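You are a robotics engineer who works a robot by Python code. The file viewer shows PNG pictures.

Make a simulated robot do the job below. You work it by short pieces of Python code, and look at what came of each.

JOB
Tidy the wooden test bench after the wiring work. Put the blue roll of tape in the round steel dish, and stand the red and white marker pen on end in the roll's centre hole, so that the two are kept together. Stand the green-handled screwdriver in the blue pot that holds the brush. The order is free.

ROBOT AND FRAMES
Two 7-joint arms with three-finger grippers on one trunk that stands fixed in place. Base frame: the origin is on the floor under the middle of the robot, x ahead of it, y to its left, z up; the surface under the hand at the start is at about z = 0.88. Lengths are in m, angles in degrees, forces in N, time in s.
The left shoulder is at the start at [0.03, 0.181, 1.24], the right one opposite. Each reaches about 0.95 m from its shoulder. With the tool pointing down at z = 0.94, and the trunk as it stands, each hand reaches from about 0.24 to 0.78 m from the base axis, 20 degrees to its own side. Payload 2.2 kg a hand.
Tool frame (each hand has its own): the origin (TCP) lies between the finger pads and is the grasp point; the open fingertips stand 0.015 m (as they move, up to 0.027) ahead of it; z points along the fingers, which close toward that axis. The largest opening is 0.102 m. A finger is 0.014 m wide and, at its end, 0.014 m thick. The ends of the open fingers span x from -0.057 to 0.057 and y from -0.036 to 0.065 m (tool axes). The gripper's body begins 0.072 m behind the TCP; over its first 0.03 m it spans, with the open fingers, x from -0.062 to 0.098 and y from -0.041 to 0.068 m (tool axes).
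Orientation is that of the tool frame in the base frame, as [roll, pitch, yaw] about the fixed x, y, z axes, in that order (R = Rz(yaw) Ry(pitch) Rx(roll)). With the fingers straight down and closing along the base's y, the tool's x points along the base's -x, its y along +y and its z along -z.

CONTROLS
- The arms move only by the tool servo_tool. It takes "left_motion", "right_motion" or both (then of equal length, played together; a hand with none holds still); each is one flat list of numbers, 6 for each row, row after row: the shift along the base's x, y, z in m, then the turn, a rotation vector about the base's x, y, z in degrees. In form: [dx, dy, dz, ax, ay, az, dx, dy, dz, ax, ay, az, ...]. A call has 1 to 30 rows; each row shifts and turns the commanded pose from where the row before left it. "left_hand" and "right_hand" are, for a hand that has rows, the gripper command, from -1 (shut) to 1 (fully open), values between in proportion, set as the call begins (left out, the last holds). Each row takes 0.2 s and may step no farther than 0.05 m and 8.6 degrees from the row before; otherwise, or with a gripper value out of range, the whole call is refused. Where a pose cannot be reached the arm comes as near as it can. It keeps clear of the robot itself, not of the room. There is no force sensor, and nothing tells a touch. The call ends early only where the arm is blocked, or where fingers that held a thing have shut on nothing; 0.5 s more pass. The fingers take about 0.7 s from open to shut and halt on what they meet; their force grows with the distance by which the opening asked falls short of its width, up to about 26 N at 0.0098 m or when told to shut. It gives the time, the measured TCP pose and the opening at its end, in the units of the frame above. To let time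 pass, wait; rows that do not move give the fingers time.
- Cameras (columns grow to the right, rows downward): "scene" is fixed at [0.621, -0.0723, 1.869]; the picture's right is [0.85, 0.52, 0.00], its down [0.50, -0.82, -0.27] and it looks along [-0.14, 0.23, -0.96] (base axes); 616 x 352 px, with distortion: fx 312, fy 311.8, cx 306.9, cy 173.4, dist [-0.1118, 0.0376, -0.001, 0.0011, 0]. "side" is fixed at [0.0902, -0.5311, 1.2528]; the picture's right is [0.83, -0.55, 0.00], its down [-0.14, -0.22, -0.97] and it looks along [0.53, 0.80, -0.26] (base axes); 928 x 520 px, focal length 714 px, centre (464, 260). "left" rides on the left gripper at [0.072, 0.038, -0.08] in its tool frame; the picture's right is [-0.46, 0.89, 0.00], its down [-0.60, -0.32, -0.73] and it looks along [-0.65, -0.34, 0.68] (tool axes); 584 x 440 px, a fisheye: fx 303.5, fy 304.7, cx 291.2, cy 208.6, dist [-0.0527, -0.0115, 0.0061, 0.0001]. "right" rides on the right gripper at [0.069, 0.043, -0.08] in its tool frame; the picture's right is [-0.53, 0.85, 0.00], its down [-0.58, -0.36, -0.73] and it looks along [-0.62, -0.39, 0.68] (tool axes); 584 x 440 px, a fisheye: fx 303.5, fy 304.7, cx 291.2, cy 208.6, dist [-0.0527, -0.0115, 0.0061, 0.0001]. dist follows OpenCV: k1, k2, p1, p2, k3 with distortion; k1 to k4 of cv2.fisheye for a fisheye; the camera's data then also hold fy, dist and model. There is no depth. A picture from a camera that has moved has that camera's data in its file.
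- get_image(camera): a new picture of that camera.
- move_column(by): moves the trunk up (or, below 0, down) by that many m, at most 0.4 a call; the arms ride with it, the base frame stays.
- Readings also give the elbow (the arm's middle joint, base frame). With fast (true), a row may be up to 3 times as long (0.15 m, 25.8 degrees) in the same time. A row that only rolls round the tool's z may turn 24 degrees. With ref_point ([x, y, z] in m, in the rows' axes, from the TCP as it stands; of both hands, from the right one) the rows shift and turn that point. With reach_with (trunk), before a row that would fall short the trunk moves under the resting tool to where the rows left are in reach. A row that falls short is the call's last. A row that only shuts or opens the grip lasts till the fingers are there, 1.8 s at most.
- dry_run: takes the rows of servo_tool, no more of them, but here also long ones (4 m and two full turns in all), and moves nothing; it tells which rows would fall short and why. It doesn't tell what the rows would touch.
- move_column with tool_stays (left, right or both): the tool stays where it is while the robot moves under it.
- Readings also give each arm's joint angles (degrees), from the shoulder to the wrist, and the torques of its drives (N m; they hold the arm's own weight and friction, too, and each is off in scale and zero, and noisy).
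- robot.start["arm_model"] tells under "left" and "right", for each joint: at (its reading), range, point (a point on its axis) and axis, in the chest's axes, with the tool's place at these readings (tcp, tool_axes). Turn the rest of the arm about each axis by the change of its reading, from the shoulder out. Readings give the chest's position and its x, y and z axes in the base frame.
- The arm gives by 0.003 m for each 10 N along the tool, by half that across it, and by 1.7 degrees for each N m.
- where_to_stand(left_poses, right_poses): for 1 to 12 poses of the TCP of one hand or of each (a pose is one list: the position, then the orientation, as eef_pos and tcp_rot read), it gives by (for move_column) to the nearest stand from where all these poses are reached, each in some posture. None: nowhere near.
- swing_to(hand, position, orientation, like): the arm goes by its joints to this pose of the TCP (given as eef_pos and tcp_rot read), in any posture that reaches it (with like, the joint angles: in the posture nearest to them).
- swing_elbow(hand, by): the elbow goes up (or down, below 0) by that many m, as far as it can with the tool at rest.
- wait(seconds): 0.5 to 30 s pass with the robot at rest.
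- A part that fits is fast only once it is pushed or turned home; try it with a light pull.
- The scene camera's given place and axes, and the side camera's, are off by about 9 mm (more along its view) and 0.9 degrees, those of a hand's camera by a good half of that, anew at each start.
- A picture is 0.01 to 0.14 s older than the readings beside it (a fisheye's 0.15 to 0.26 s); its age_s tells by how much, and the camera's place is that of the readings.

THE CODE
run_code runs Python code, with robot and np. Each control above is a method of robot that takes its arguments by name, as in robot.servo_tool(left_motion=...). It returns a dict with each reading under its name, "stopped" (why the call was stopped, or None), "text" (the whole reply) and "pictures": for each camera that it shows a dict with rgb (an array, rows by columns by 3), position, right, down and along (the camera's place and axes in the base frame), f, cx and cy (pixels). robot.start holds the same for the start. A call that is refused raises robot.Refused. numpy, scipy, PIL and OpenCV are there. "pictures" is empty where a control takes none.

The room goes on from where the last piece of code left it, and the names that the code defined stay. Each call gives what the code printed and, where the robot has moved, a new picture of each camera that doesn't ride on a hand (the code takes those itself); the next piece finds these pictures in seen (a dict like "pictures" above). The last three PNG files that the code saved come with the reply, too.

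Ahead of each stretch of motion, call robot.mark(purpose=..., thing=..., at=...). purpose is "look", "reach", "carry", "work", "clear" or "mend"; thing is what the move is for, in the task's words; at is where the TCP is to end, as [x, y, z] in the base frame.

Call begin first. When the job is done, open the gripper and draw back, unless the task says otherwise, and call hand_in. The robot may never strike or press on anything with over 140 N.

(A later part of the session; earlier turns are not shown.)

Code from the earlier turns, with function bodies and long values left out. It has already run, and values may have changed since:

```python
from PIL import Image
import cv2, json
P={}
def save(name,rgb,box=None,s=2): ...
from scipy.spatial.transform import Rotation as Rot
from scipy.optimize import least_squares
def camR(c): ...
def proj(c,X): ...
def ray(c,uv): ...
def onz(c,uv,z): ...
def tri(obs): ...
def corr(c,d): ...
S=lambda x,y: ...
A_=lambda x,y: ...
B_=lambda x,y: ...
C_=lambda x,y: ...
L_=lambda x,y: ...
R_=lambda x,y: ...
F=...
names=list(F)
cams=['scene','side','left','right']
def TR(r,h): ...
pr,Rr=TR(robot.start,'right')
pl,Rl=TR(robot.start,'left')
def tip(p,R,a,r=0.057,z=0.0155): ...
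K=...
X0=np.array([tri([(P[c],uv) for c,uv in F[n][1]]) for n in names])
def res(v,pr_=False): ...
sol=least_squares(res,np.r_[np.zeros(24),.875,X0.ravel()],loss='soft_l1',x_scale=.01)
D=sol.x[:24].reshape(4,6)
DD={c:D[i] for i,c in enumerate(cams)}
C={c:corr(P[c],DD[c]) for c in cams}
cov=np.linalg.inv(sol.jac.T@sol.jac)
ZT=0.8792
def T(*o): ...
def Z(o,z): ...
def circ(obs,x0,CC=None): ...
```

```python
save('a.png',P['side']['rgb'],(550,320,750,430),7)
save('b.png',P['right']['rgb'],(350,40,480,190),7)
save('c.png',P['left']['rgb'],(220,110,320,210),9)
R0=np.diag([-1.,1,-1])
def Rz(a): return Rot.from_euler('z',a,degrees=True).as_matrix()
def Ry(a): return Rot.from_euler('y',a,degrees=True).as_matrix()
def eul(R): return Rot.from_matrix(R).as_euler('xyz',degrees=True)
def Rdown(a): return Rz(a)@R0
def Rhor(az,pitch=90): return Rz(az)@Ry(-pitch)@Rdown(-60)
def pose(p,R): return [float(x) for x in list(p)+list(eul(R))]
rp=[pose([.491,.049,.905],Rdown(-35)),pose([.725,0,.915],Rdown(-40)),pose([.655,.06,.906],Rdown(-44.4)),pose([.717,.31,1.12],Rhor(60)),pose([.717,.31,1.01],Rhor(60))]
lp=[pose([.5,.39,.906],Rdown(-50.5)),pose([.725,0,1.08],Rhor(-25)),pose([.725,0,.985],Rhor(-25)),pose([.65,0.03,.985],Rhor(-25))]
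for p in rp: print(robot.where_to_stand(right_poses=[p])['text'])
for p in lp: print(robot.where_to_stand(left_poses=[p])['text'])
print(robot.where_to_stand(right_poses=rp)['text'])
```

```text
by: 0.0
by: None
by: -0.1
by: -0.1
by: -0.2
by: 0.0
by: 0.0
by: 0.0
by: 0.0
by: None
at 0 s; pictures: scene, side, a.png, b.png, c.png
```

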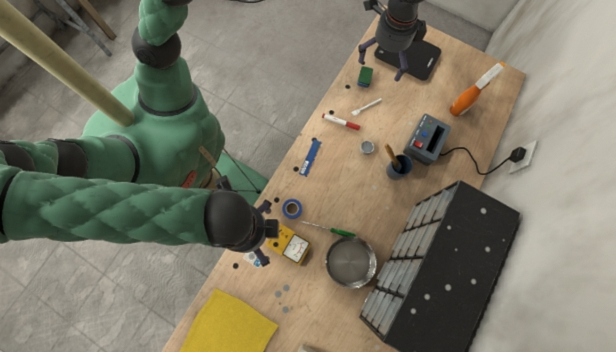

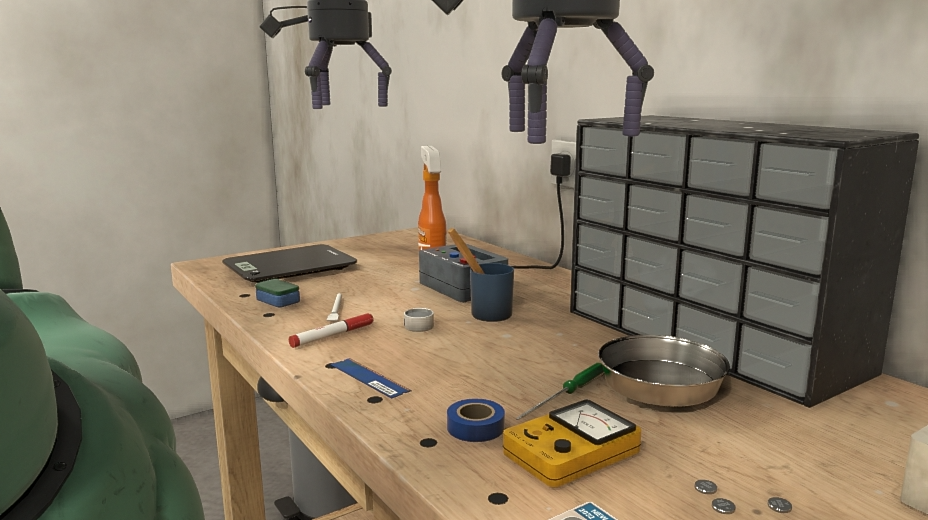

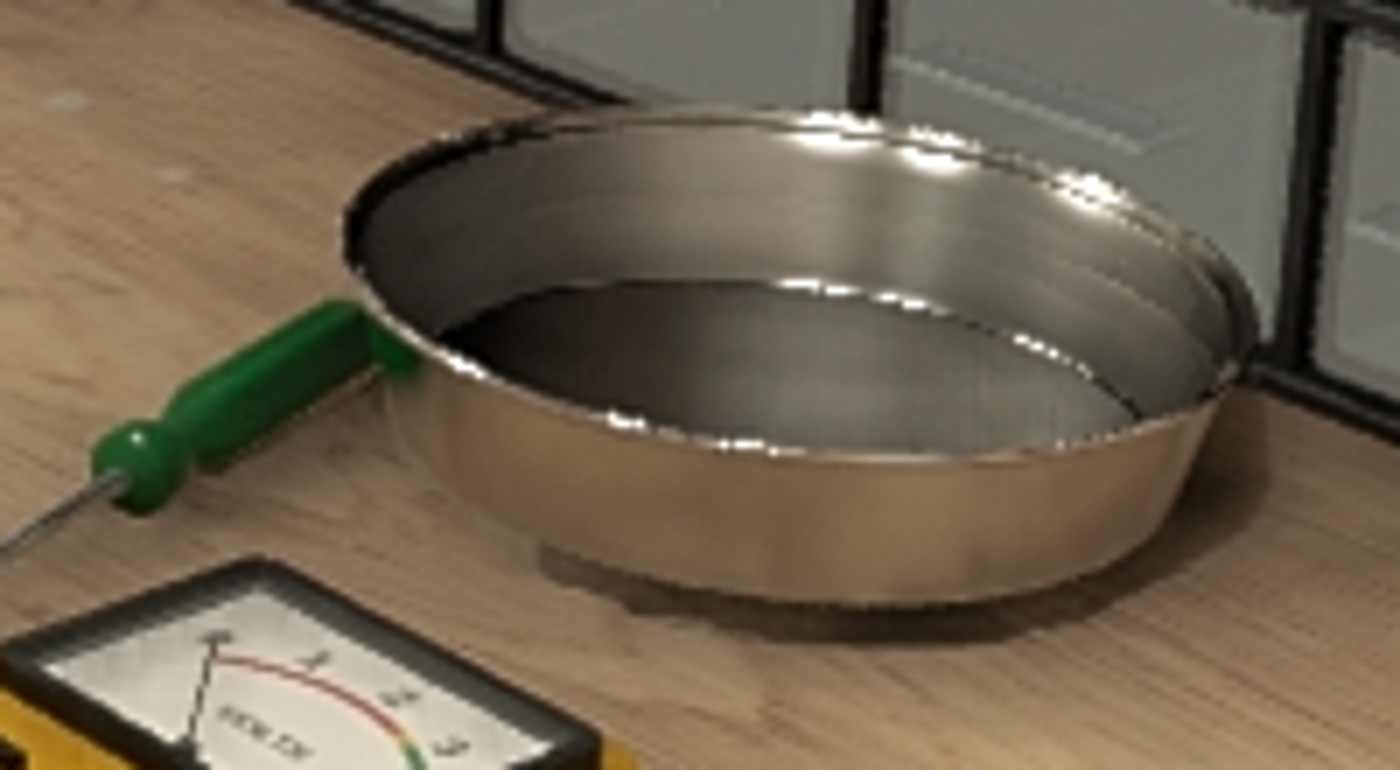

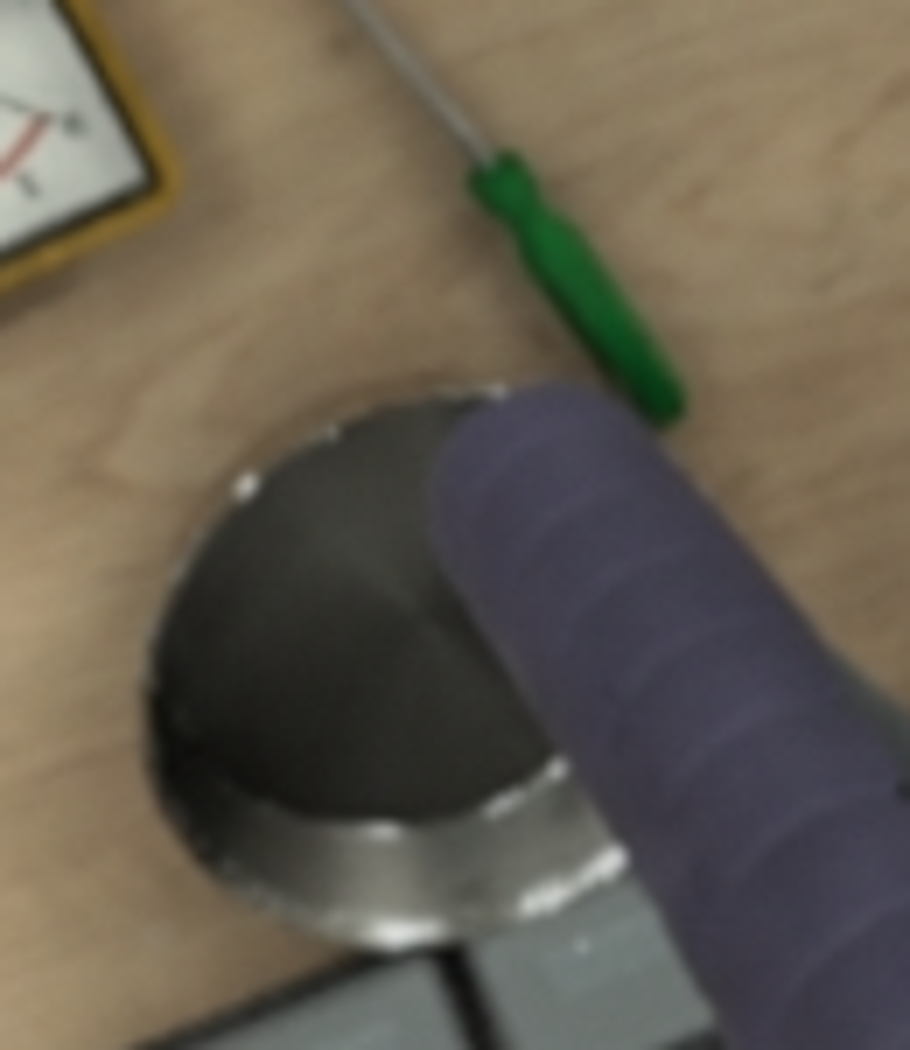

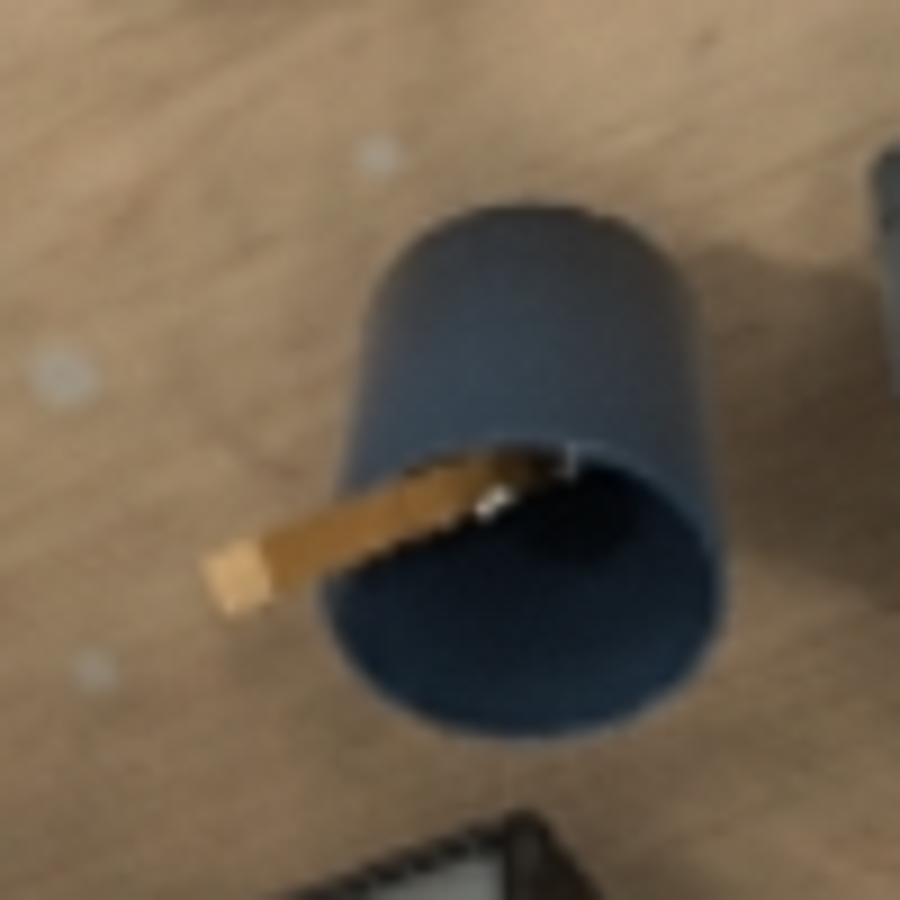

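```python
E_=lambda x,y:('side',(550+x/7,320+y/7))
G_=lambda x,y:('right',(350+x/7,40+y/7))
print('floor');flo=circ([E_(445,335),E_(560,290),E_(700,279),E_(900,300),E_(1040,346),E_(1135,413),G_(380,825),G_(250,795),G_(550,768),S(446,1010),S(648,1010),S(548,1110)],[.725,0,.89,.063])
print('rim');dish=circ([E_(342,235),E_(450,130),E_(700,105),E_(1100,175),E_(1258,330),E_(920,462),E_(620,425),E_(460,370),G_(143,700),G_(400,948),G_(470,385),G_(240,485),S(428,1010),S(686,1012),S(556,882),S(557,1141)],[.725,0,.92,.075])
AM=robot.start['arm_model']
CH0=np.array(robot.start['chest position']);CA=np.array(robot.start['chest axes']).T
def fk(h,q,dz=0,pts=False):
    m=AM[h];R=np.eye(3);t=np.zeros(3);PP=[]
    for i in range(7):
        a=np.array(m['axis'][i]);a=a/np.linalg.norm(a);p=np.array(m['point'][i])
        PP.append(R@p+t)
        Ri=cv2.Rodrigues(a*np.radians(q[i]-m['at'][i]))[0]
        t=t+R@(p-Ri@p);R=R@Ri
    p=R@np.array(m['tcp'])+t;Rt=R@np.array(m['tool_axes']).T
    o=CH0+[0,0,dz]
    if pts: return np.array([CA@x+o for x in PP+[p]])
    return CA@p+o,CA@Rt
def ik(h,p,R,q0,dz=0):
    rg=np.array(AM[h]['range']);q0=np.clip(q0,rg[:,0]+1,rg[:,1]-1)
    def f(q):
        pp,RR=fk(h,q,dz)
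        return np.r_[(pp-p)*1000,Rot.from_matrix(RR@R.T).as_rotvec()*2000,(q-q0)*.003]
    s=least_squares(f,q0,bounds=(rg[:,0],rg[:,1]))
    return s.x,np.linalg.norm(s.fun[:3])
qr=np.array(AM['right']['at']);ql=np.array(AM['left']['at'])
print(fk('right',qr)[0],fk('left',ql)[0])
for dz in [0,-.1,-.15,-.2,-.3]:
    print('dz',dz)
    for h,L,q in [('right',rp,qr),('left',lp,ql)]:
        for ps in L:
            q,e=ik(h,np.array(ps[:3]),Rot.from_euler('xyz',ps[3:],degrees=True).as_matrix(),q,dz)
            PP=fk(h,q,dz,True)
            print(h,q.round(0),round(e,1),'sh-wrist',np.linalg.norm(PP[5]-PP[1]).round(3))
```

```text
floor
[ 0.7224 -0.0034  0.8939  0.0602] 0.7
rim
[ 0.7242 -0.0014  0.9202  0.0751] 1.17
[ 0.48486926 -0.07812966  1.21649533] [0.53176705 0.44369149 1.21787534]
dz 0
right [-21.  53.  19.  87. -36.  33.  89.] 0.0 sh-wrist 0.526
right [-11.  98.  -9.  23. -21.  74.  58.] 0.0 sh-wrist 0.725
right [-17.  78.   4.  50. -23.  56.  76.] 0.0 sh-wrist 0.678
right [-22.  75.  10.  56. -54. -44.  82.] 0.0 sh-wrist 0.655
right [-19.  90.   8.  45. -56. -47.  81.] 0.0 sh-wrist 0.683
left [ 26.  36.  19.  87. -35.  33. -48.] 0.0 sh-wrist 0.525
left [ -3.  44.  37.  76. -24. -61. -69.] 0.0 sh-wrist 0.521
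left [  1.  58.  37.  67. -27. -65. -70.] 0.0 sh-wrist 0.557
left [  5.  49.  44.  79. -30. -74. -74.] 0.0 sh-wrist 0.488
dz -0.1
right [-25.  45.  13.  94. -28.  41.  84.] 0.0 sh-wrist 0.515
right [-14.  85.  -8.  32. -20.  76.  60.] 0.0 sh-wrist 0.718
right [-20.  70.   2.  56. -21.  62.  76.] 0.0 sh-wrist 0.67
right [-25.  54.  60.   2.  99.  32. -62.] 0.0 sh-wrist 0.644
right [-22.  67.  55.   2. 108.  37. -75.] 0.0 sh-wrist 0.657
left [ 23.  26.  16.  92. -29.  41. -52.] 0.0 sh-wrist 0.515
left [ -7.  33.  34.  84. -21. -53. -68.] 0.0 sh-wrist 0.499
left [ -3.  44.  36.  77. -23. -61. -69.] 0.0 sh-wrist 0.519
left [  0.  34.  42.  90. -25. -69. -72.] 0.0 sh-wrist 0.445
dz -0.15
right [-27.  41.  10.  95. -25.  46.  81.] 0.0 sh-wrist 0.517
right [-15.  83.  -9.  31. -20.  82.  59.] 0.0 sh-wrist 0.72
right [-21.  66.   0.  56. -20.  66.  75.] 0.0 sh-wrist 0.672
right [-26.  50.  60.   2.  93.  30. -54.] 0.0 sh-wrist 0.644
right [-23.  60.  59.   2. 105.  35. -70.] 0.0 sh-wrist 0.649
left [ 21.  22.  14.  93. -26.  47. -54.] 0.0 sh-wrist 0.517
left [ -9.  28.  32.  86. -20. -49. -67.] 0.0 sh-wrist 0.496
left [ -5.  38.  35.  81. -22. -57. -69.] 0.0 sh-wrist 0.506
left [ -2.  27.  41.  95. -23. -66. -71.] 0.0 sh-wrist 0.43
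dz -0.2
right [-28.  38.   7.  96. -23.  51.  79.] 0.0 sh-wrist 0.524
right [-16.  87. -11.  18. -19.  92.  57.] 0.1 sh-wrist 0.726
right [-22. 108. -26.   2. -19. 104.  64.] 31.2 sh-wrist 0.708
right [-28. 111. -26.   2.  55.  37.  -9.] 59.5 sh-wrist 0.708
right [-25. 118. -24.   2.  68.  35. -25.] 65.8 sh-wrist 0.71
left [ 19.  19.  12.  93. -24.  52. -56.] 0.0 sh-wrist 0.523
left [-11.  24.  30.  87. -19. -44. -67.] 0.0 sh-wrist 0.497
left [ -7.  32.  34.  84. -21. -53. -68.] 0.0 sh-wrist 0.499
left [ -5.  21.  38.  98. -22. -61. -70.] 0.0 sh-wrist 0.42
dz -0.3
right [-31.  34.   1.  93. -19.  64.  77.] 0.0 sh-wrist 0.551
right [-19.  80. -11.  18. -19. 100.  57.] 20.7 sh-wrist 0.726
right [-25. 100. -26.   2. -20. 112.  64.] 10.4 sh-wrist 0.708
right [-30. 102. -26.   2.  44.  40.   4.] 39.7 sh-wrist 0.708
right [-28. 111. -26.   2.  56.  36. -10.] 60.6 sh-wrist 0.708
left [ 15.  15.   7.  89. -21.  65. -58.] 0.0 sh-wrist 0.55
left [-15.  18.  24.  87. -17. -32. -65.] 0.0 sh-wrist 0.515
left [-11.  24.  29.  88. -18. -43. -66.] 0.0 sh-wrist 0.498
left [ -9.  12.  33. 102. -19. -49. -68.] 0.0 sh-wrist 0.419
at 0 s; pictures: none, as the robot has not moved
```

```python
def rowsbetween(p0,Rs,wps):
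    out=[];p=np.array(p0,float);R=Rs
    for q,Q in wps:
        q=np.array(q,float)
        out+=list(q-p)+list(Rot.from_matrix(Q@R.T).as_rotvec(degrees=True));p=q;R=Q
    return [float(x) for x in out]
for tilt in [0,4,8]:
    Rt=Rz(15)@Ry(-tilt)@Rdown(-50)
    w=[([.491,.049,.97],Rt),([.491,.049,.905],Rt),([.51,.045,.98],Rt),([.715,-.004,.97],Rt),([.715,-.004,.918],Rt)]
    print(tilt,robot.dry_run(right_motion=rowsbetween(pr,Rr,w))['text'])
    print(robot.where_to_stand(right_poses=[pose(*x) for x in w])['text'])
w=[([.655,.06,.97],Rdown(-44.4)),([.655,.06,.906],Rdown(-44.4)),([.65,.08,1.05],Rdown(-44.4)),([.68,.2,1.14],Rhor(35,50)),([.717,.31,1.12],Rhor(45)),([.717,.31,1.02],Rhor(45))]
print(robot.dry_run(right_motion=rowsbetween(pr,Rr,w))['text'])
print(robot.dry_run(left_motion=rowsbetween(pl,Rl,w))['text'])
```

```text
0 every row is in reach
by: None
4 every row is in reach
by: None
8 every row is in reach
by: 0.0
every row is in reach
every row is in reach
at 0 s; pictures: scene, side
```

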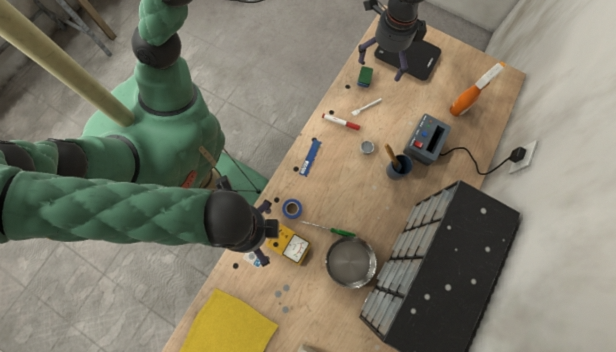

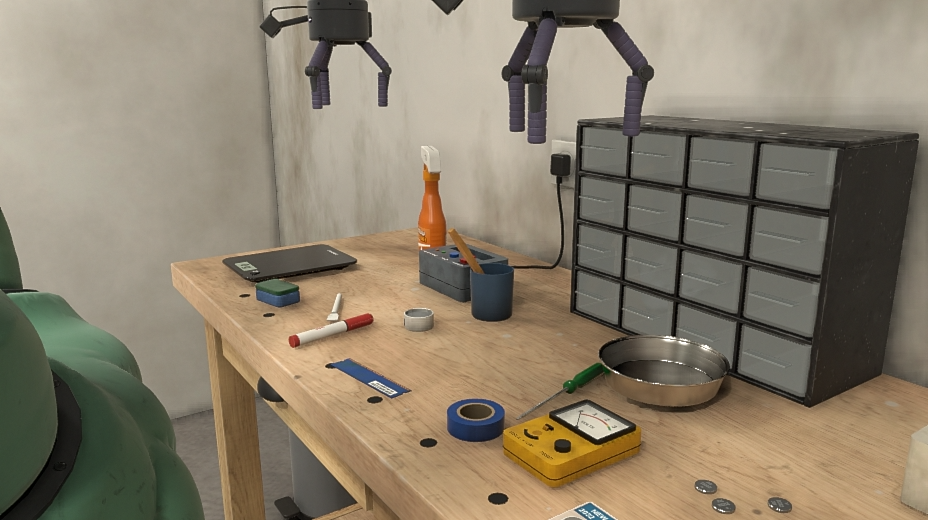

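```python
from scipy.interpolate import PchipInterpolator
from scipy.spatial.transform import Slerp
LAST=robot.start
def cur(h): return TR(LAST,h)
def gcmd(w): return float(np.clip(2*w/0.101-1,-1,1))
def plan(h,wps,v=0.04,w=7.0,n=None,start=None,blend=0.03):
    p0,Rs=start or cur(h)
    ps=[p0]+[np.array(x[0],float) for x in wps];Rs_=[Rs]+[x[1] for x in wps]
    s=[0]
    for i in range(len(wps)):
        a=np.degrees(Rot.from_matrix(Rs_[i+1]@Rs_[i].T).magnitude())
        s.append(s[-1]+max(np.linalg.norm(ps[i+1]-ps[i])/v,a/w,1e-3))
    s=np.array(s);f=PchipInterpolator(s,np.array(ps));g=Slerp(s,Rot.from_matrix(np.array(Rs_)))
    u=np.linspace(0,s[-1],400);pp=f(u);rr=g(u)
    ds=np.maximum(np.linalg.norm(np.diff(pp,axis=0),axis=1)/v,np.degrees((rr[1:]*rr[:-1].inv()).magnitude())/w)+1e-9
    L=np.r_[0,np.cumsum(ds)]
    N=n or int(np.ceil(L[-1]+2))
    k=np.arange(N);sp=np.minimum(1,np.minimum((k+1)/2.5,(N-k)/3.2));c=np.cumsum(sp)/sp.sum()*L[-1]
    uu=np.clip(np.interp(c,L,u),0,s[-1])
    path=list(zip(f(uu),g(uu).as_matrix()))
    return rowsbetween(p0,Rs,path),path
def show(r):
    print('t',r['time'],'stopped',r['stopped'],'chest',r['chest position'])
    for h in ['left','right']: print(h,r[h+'_eef_pos'],r[h+'_tcp_rot'],r[h+'_gripper_width'],r[h+'_joint angles'])
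def go(h,wps,grip=None,**k):
    global LAST
    rows,_=plan(h,wps,**k);a={h+'_motion':rows}
    if grip is not None:a[h+'_hand']=grip
    LAST=robot.servo_tool(**a);print(len(rows)//6,'rows');show(LAST);return LAST
def grip(h,g,n=1):
    global LAST
    LAST=robot.servo_tool(**{h+'_motion':[0.]*6*n,h+'_hand':g});show(LAST);return LAST
def pic(c):
    return corr(robot.get_image(camera=c)['pictures'][c],DD[c])
def ring(c,r,z,n=48):
    t=np.linspace(0,2*np.pi,n,endpoint=False);return np.c_[c[0]+r*np.cos(t),c[1]+r*np.sin(t),np.full(n,z)]
def overlay(name,c,pts,box=None,s=2):
    im=Image.fromarray(np.asarray(c['rgb']).astype(np.uint8));box=box or (0,0,im.width,im.height)
    im=im.crop(box);im=np.array(im.resize((int(im.width*s),int(im.height*s)),Image.BICUBIC))
    if len(pts):
        for u in proj(c,np.vstack(pts)):
            cv2.circle(im,(int((u[0]-box[0])*s),int((u[1]-box[1])*s)),2,(255,0,255),-1)
    Image.fromarray(im).save(name)
TP=np.array([.4911,.0492,.908])
robot.mark(purpose='reach',thing='blue roll of tape',at=TP.tolist())
go('right',[([.4905,.035,1.04],Rdown(-31)),([TP[0],TP[1],.955],Rdown(-35))],grip=gcmd(.079))
cr=pic('right');cs=pic('side')
overlay('r.png',cr,[ring(TP,.0305,.8982),ring(TP,.0167,.8982)])
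p,R=cur('right');w=LAST['right_gripper_width']
overlay('a.png',cs,[tip(p,R,a,w/2+.007,.022) for a in (90,-30,210)],(400,250,620,470),5)
```

```text
10 rows
t 3.5 stopped None chest [0.0044, 0.0035, 1.2379]
left [0.5355, 0.4447, 1.2152] [-179.9, -0.1, -179.9] 0.0999 [19.2, 21.8, 4.3, 76.9, -20.0, 71.2, -13.7]
right [0.4923, 0.0481, 0.9571] [179.9, 0.0, 144.9] 0.0775 [-23.2, 47.9, 15.7, 92.8, -32.5, 36.0, 86.7]
at 3 s; pictures: scene, side, r.png, a.png
```

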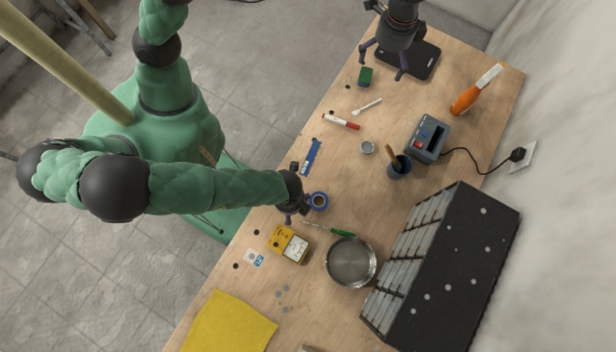

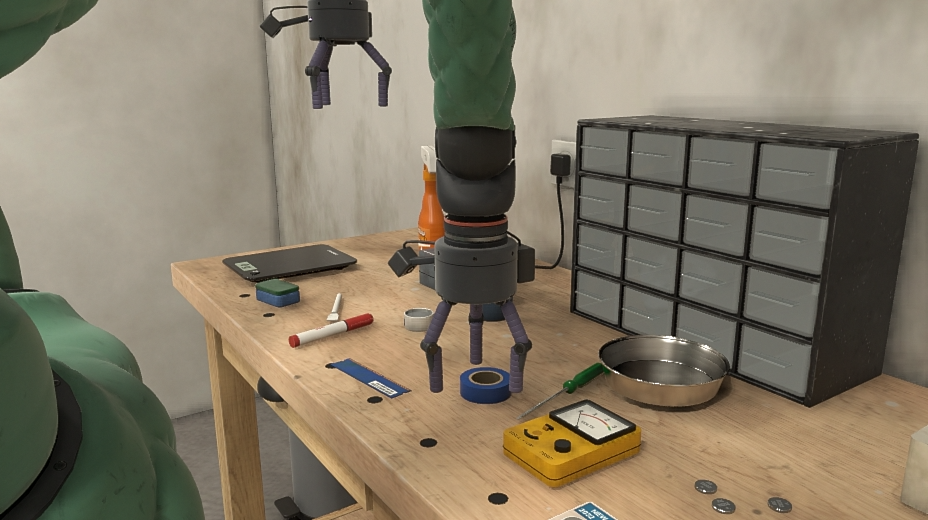

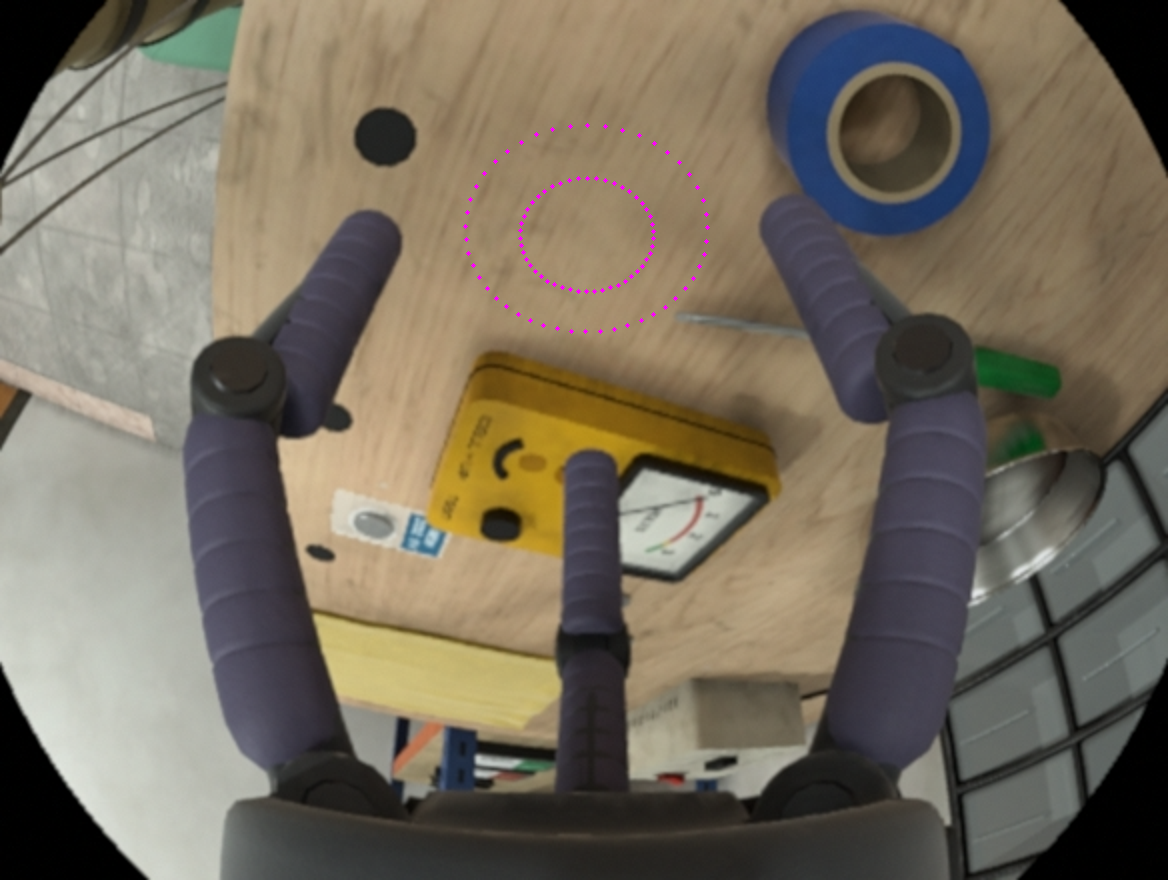

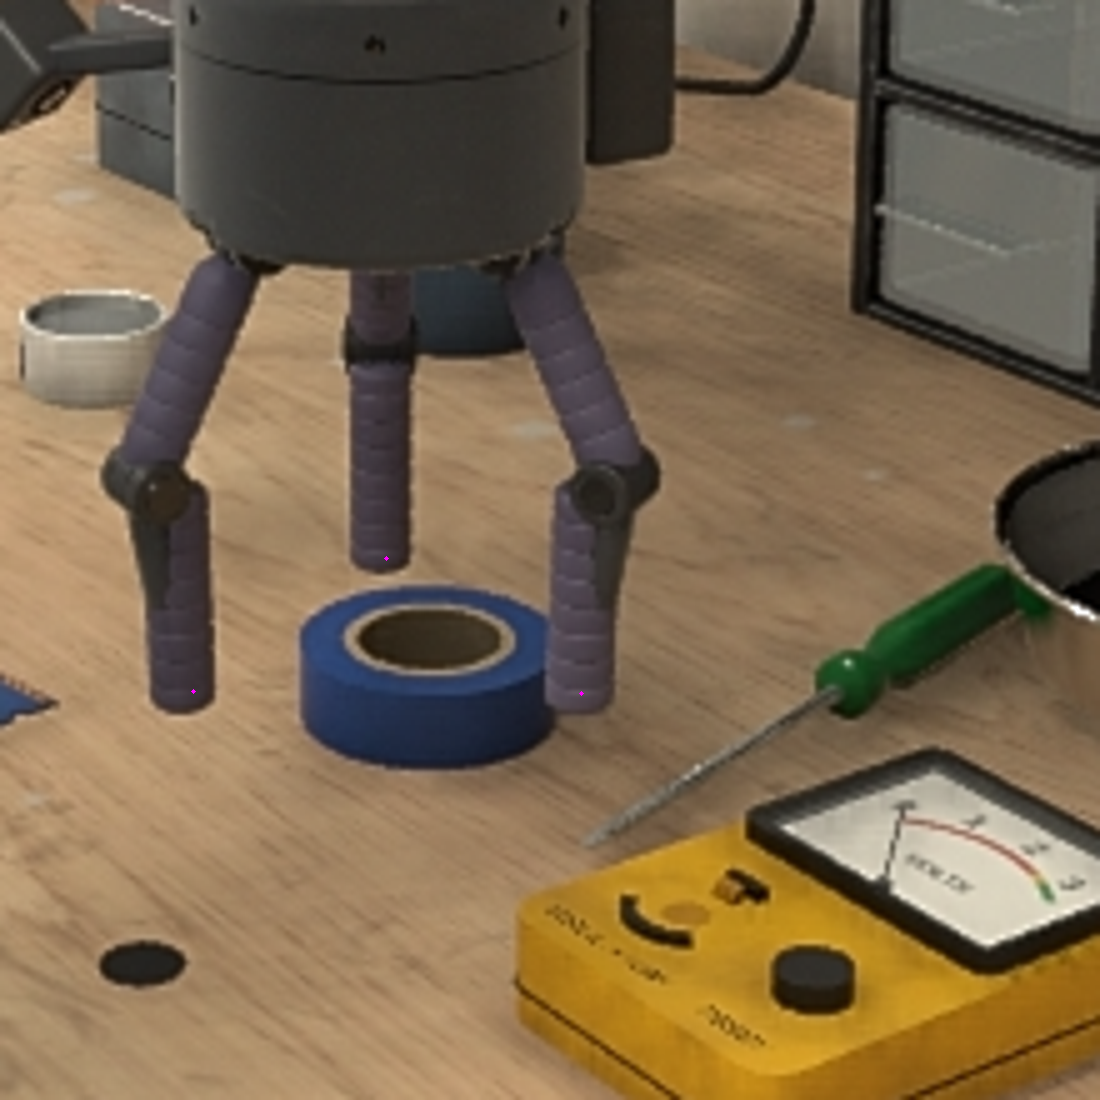

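```python
C1={c:pic(c) for c in cams}
H_=lambda x,y:('side',(400+x/5,250+y/5))
print('hole');t1=circ([R_(839,133),R_(952,135),R_(893,74),R_(893,193),H_(358,639),H_(501,640),H_(430,609),H_(430,669)],[.55,.11,.898,.0165],C1)
print('outer');t2=circ([R_(991,125),R_(890,236),H_(299,638),H_(430,585),H_(430,696)],[.55,.11,.898,.03],C1)
print('h6',onz(C1['right'],(385/2,136/2),ZT),'sd tip',onz(C1['right'],(676/2,317/2),.885),'sd end',onz(C1['right'],(1060/2,382/2),.887))
d=np.abs(C1['scene']['rgb'].astype(int)-P['scene']['rgb'].astype(int)).clip(0,80)*3
save('a.png',d,(200,0,560,352),3)
overlay('r.png',C1['right'],[ring(t1,.0305,.8982),ring(t1,.0167,.8982)])
```

```text
hole
[0.5489 0.1124 0.8973 0.0171] 0.86
outer
[0.5492 0.1126 0.8977 0.0303] 0.43
h6 [0.43198594 0.05070419 0.8792    ] sd tip [0.52991466 0.02743391 0.885     ] sd end [0.70360628 0.07836747 0.887     ]
at 3 s; pictures: a.png, r.png
```

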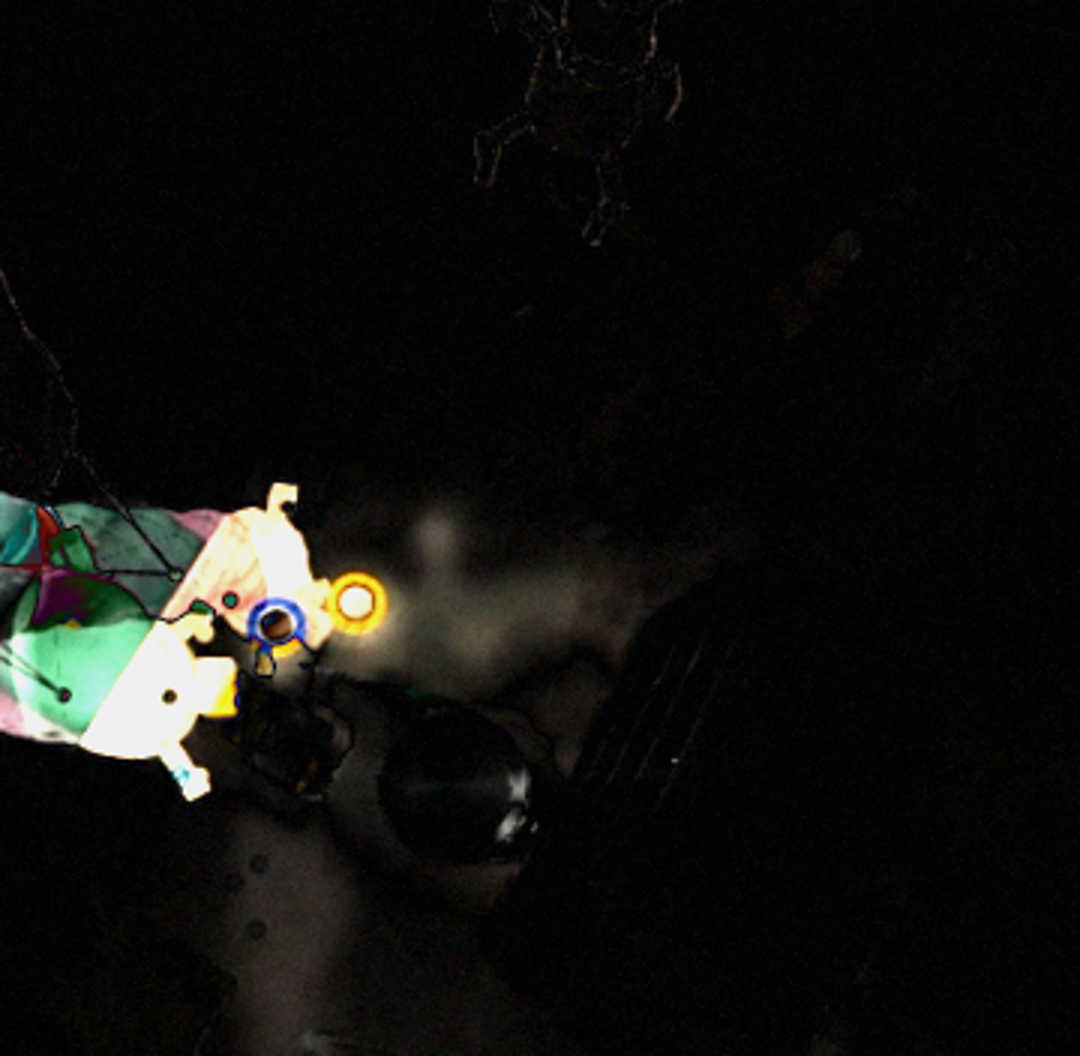

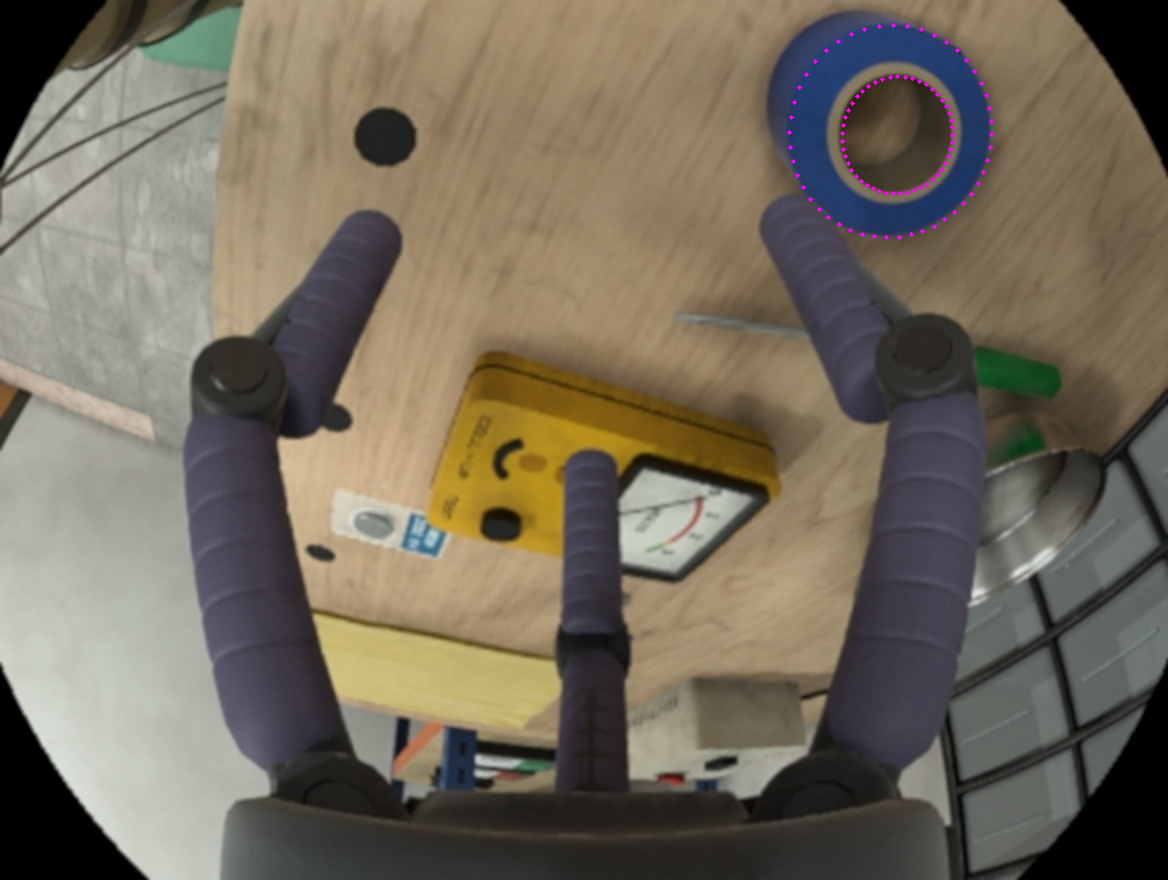

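```python
TP=np.array([.549,.1125,.909])
robot.mark(purpose='reach',thing='blue roll of tape',at=TP.tolist())
go('right',[([TP[0]-.002,TP[1]-.002,.948],Rdown(-37)),([TP[0],TP[1],.93],Rdown(-37)),(TP,Rdown(-37))],v=.022)
cr=pic('right');cs=pic('side')
overlay('r.png',cr,[ring(TP,.0305,.8982),ring(TP,.0167,.8982)])
p,R=cur('right');w=LAST['right_gripper_width']
overlay('a.png',cs,[tip(p,R,a,w/2+.007,.022) for a in (90,-30,210)],(400,250,620,470),5)
```

```text
8 rows
t 5.5 stopped None chest [0.0047, 0.0039, 1.2379]
left [0.5355, 0.4449, 1.2152] [-179.9, -0.1, -179.9] 0.0999 [19.2, 21.7, 4.3, 77.0, -20.0, 71.2, -13.6]
right [0.5482, 0.1117, 0.9089] [-179.7, -0.1, 143.4] 0.0775 [-24.9, 64.9, 11.4, 73.2, -27.5, 42.6, 83.9]
at 5 s; pictures: scene, side, r.png, a.png
```

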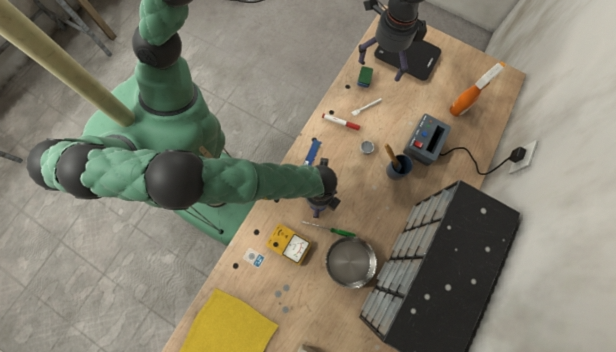

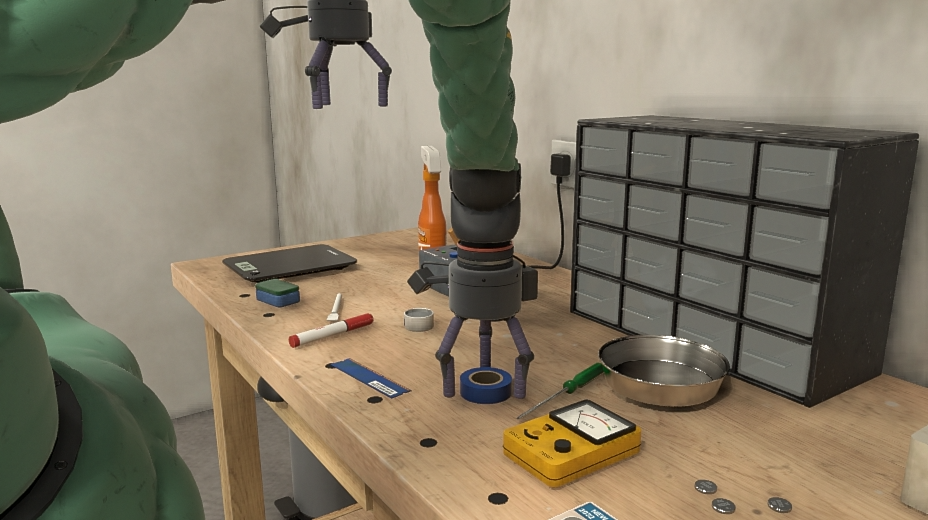

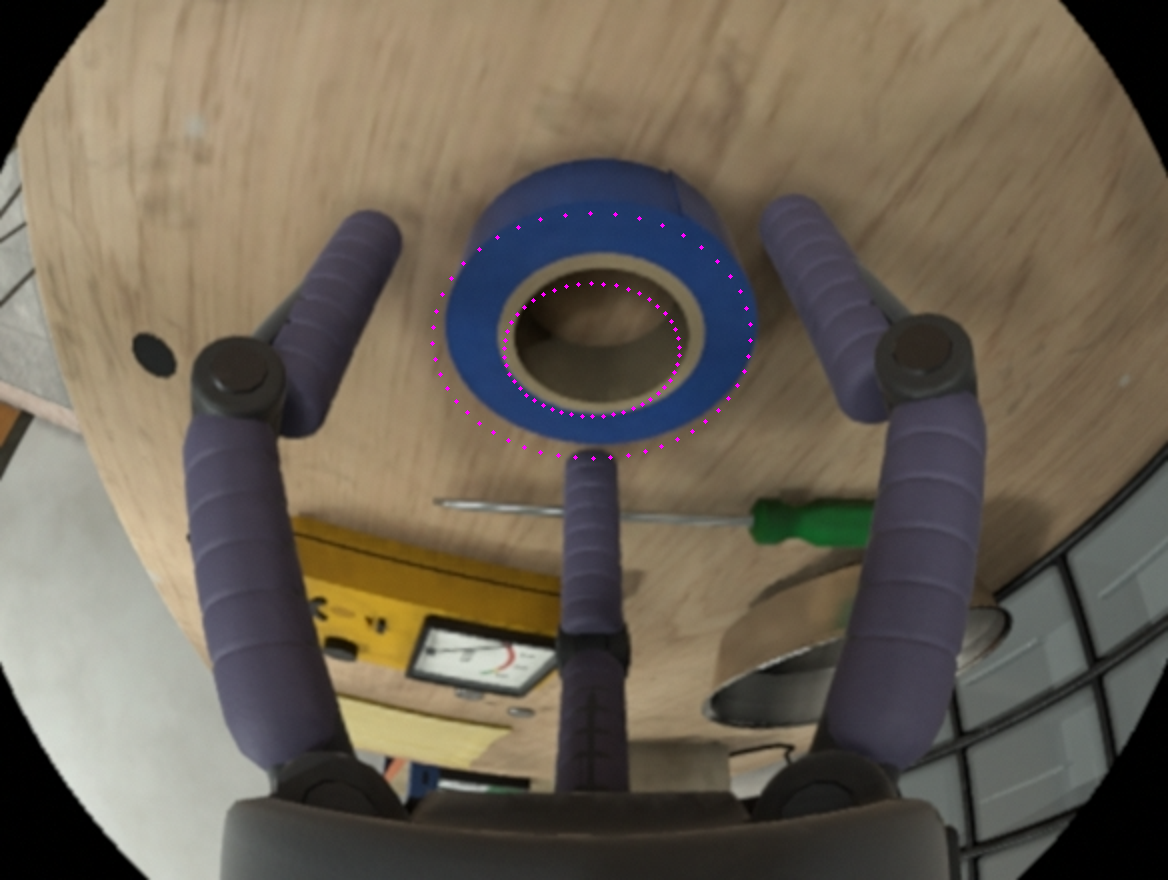

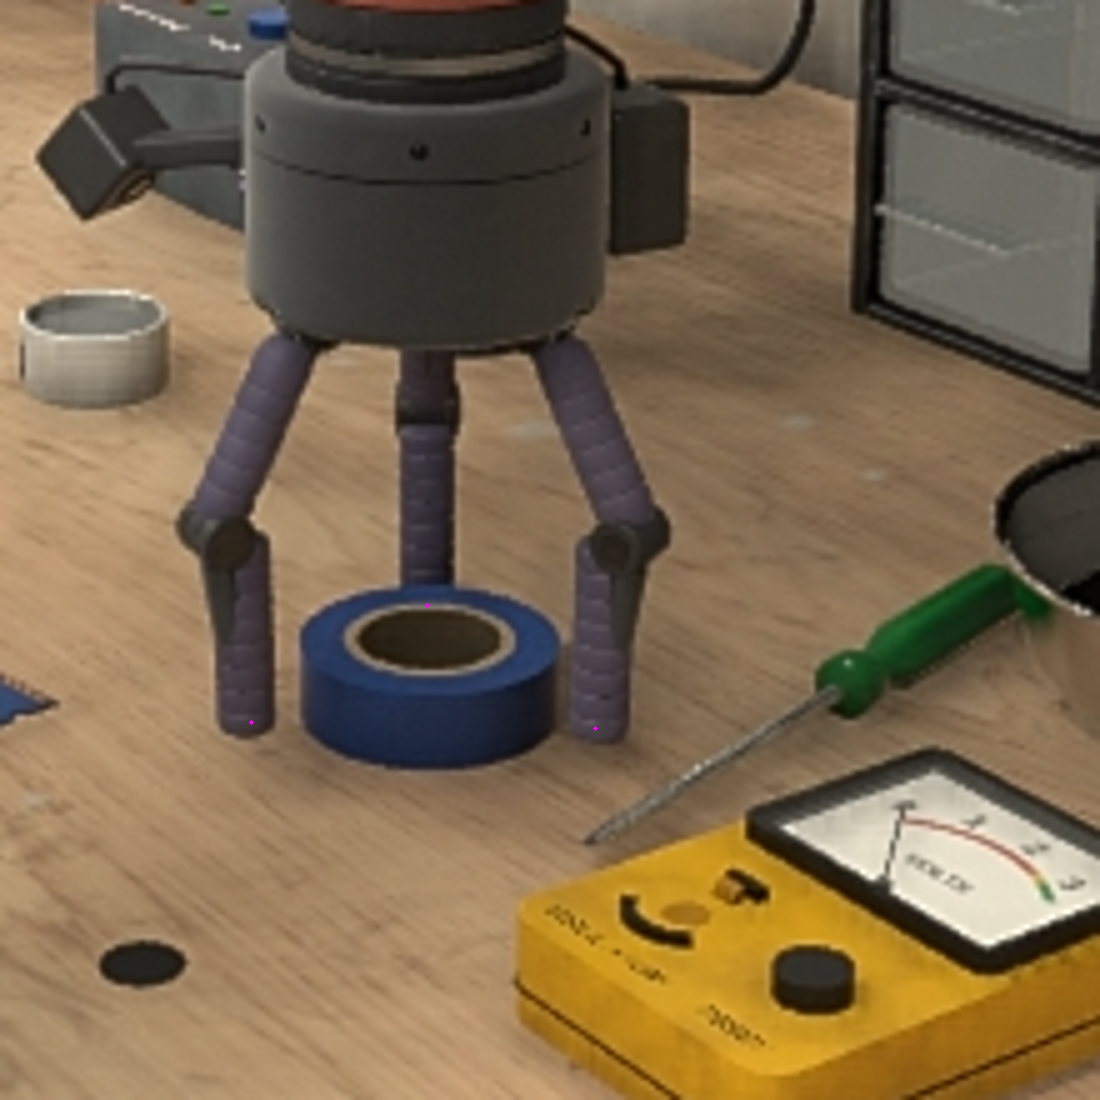

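```python
cr1=cr
grip('right',gcmd(.048))
cr2=pic('right')
if .054<LAST['right_gripper_width']<.064:
    robot.mark(purpose='carry',thing='blue roll of tape',at=[.718,-.003,.923])
    go('right',[([.556,.107,.955],Rdown(-37)),([.62,.064,.975],Rdown(-39)),([.718,-.003,.962],Rdown(-42))],v=.03)
cr=pic('right');cs=pic('side')
overlay('r.png',cr,[ring(dish,.075,.9202),ring(dish,.0605,.893)])
overlay('a.png',cs,[ring(dish,.075,.9202),ring(dish,.0605,.893)],(550,220,780,430),5)
```

```text
t 6.4 stopped None chest [0.0046, 0.0038, 1.2379]
left [0.5356, 0.4448, 1.2152] [-179.9, -0.1, -179.9] 0.0999 [19.2, 21.7, 4.3, 76.9, -20.0, 71.2, -13.6]
right [0.5484, 0.1121, 0.9094] [179.9, 0.3, 143.3] 0.0575 [-25.0, 64.6, 11.6, 73.5, -27.8, 42.1, 84.2]
11 rows
t 10.0 stopped None chest [0.0046, 0.002, 1.2373]
left [0.5356, 0.4448, 1.2152] [-179.9, -0.1, -179.9] 0.0999 [19.2, 21.6, 4.3, 77.0, -19.9, 71.2, -13.7]
right [0.7174, -0.0029, 0.9608] [-179.6, -0.1, 138.0] 0.0575 [-12.5, 82.9, -4.1, 38.8, -21.3, 68.4, 63.5]
at 10 s; pictures: scene, side, r.png, a.png
```

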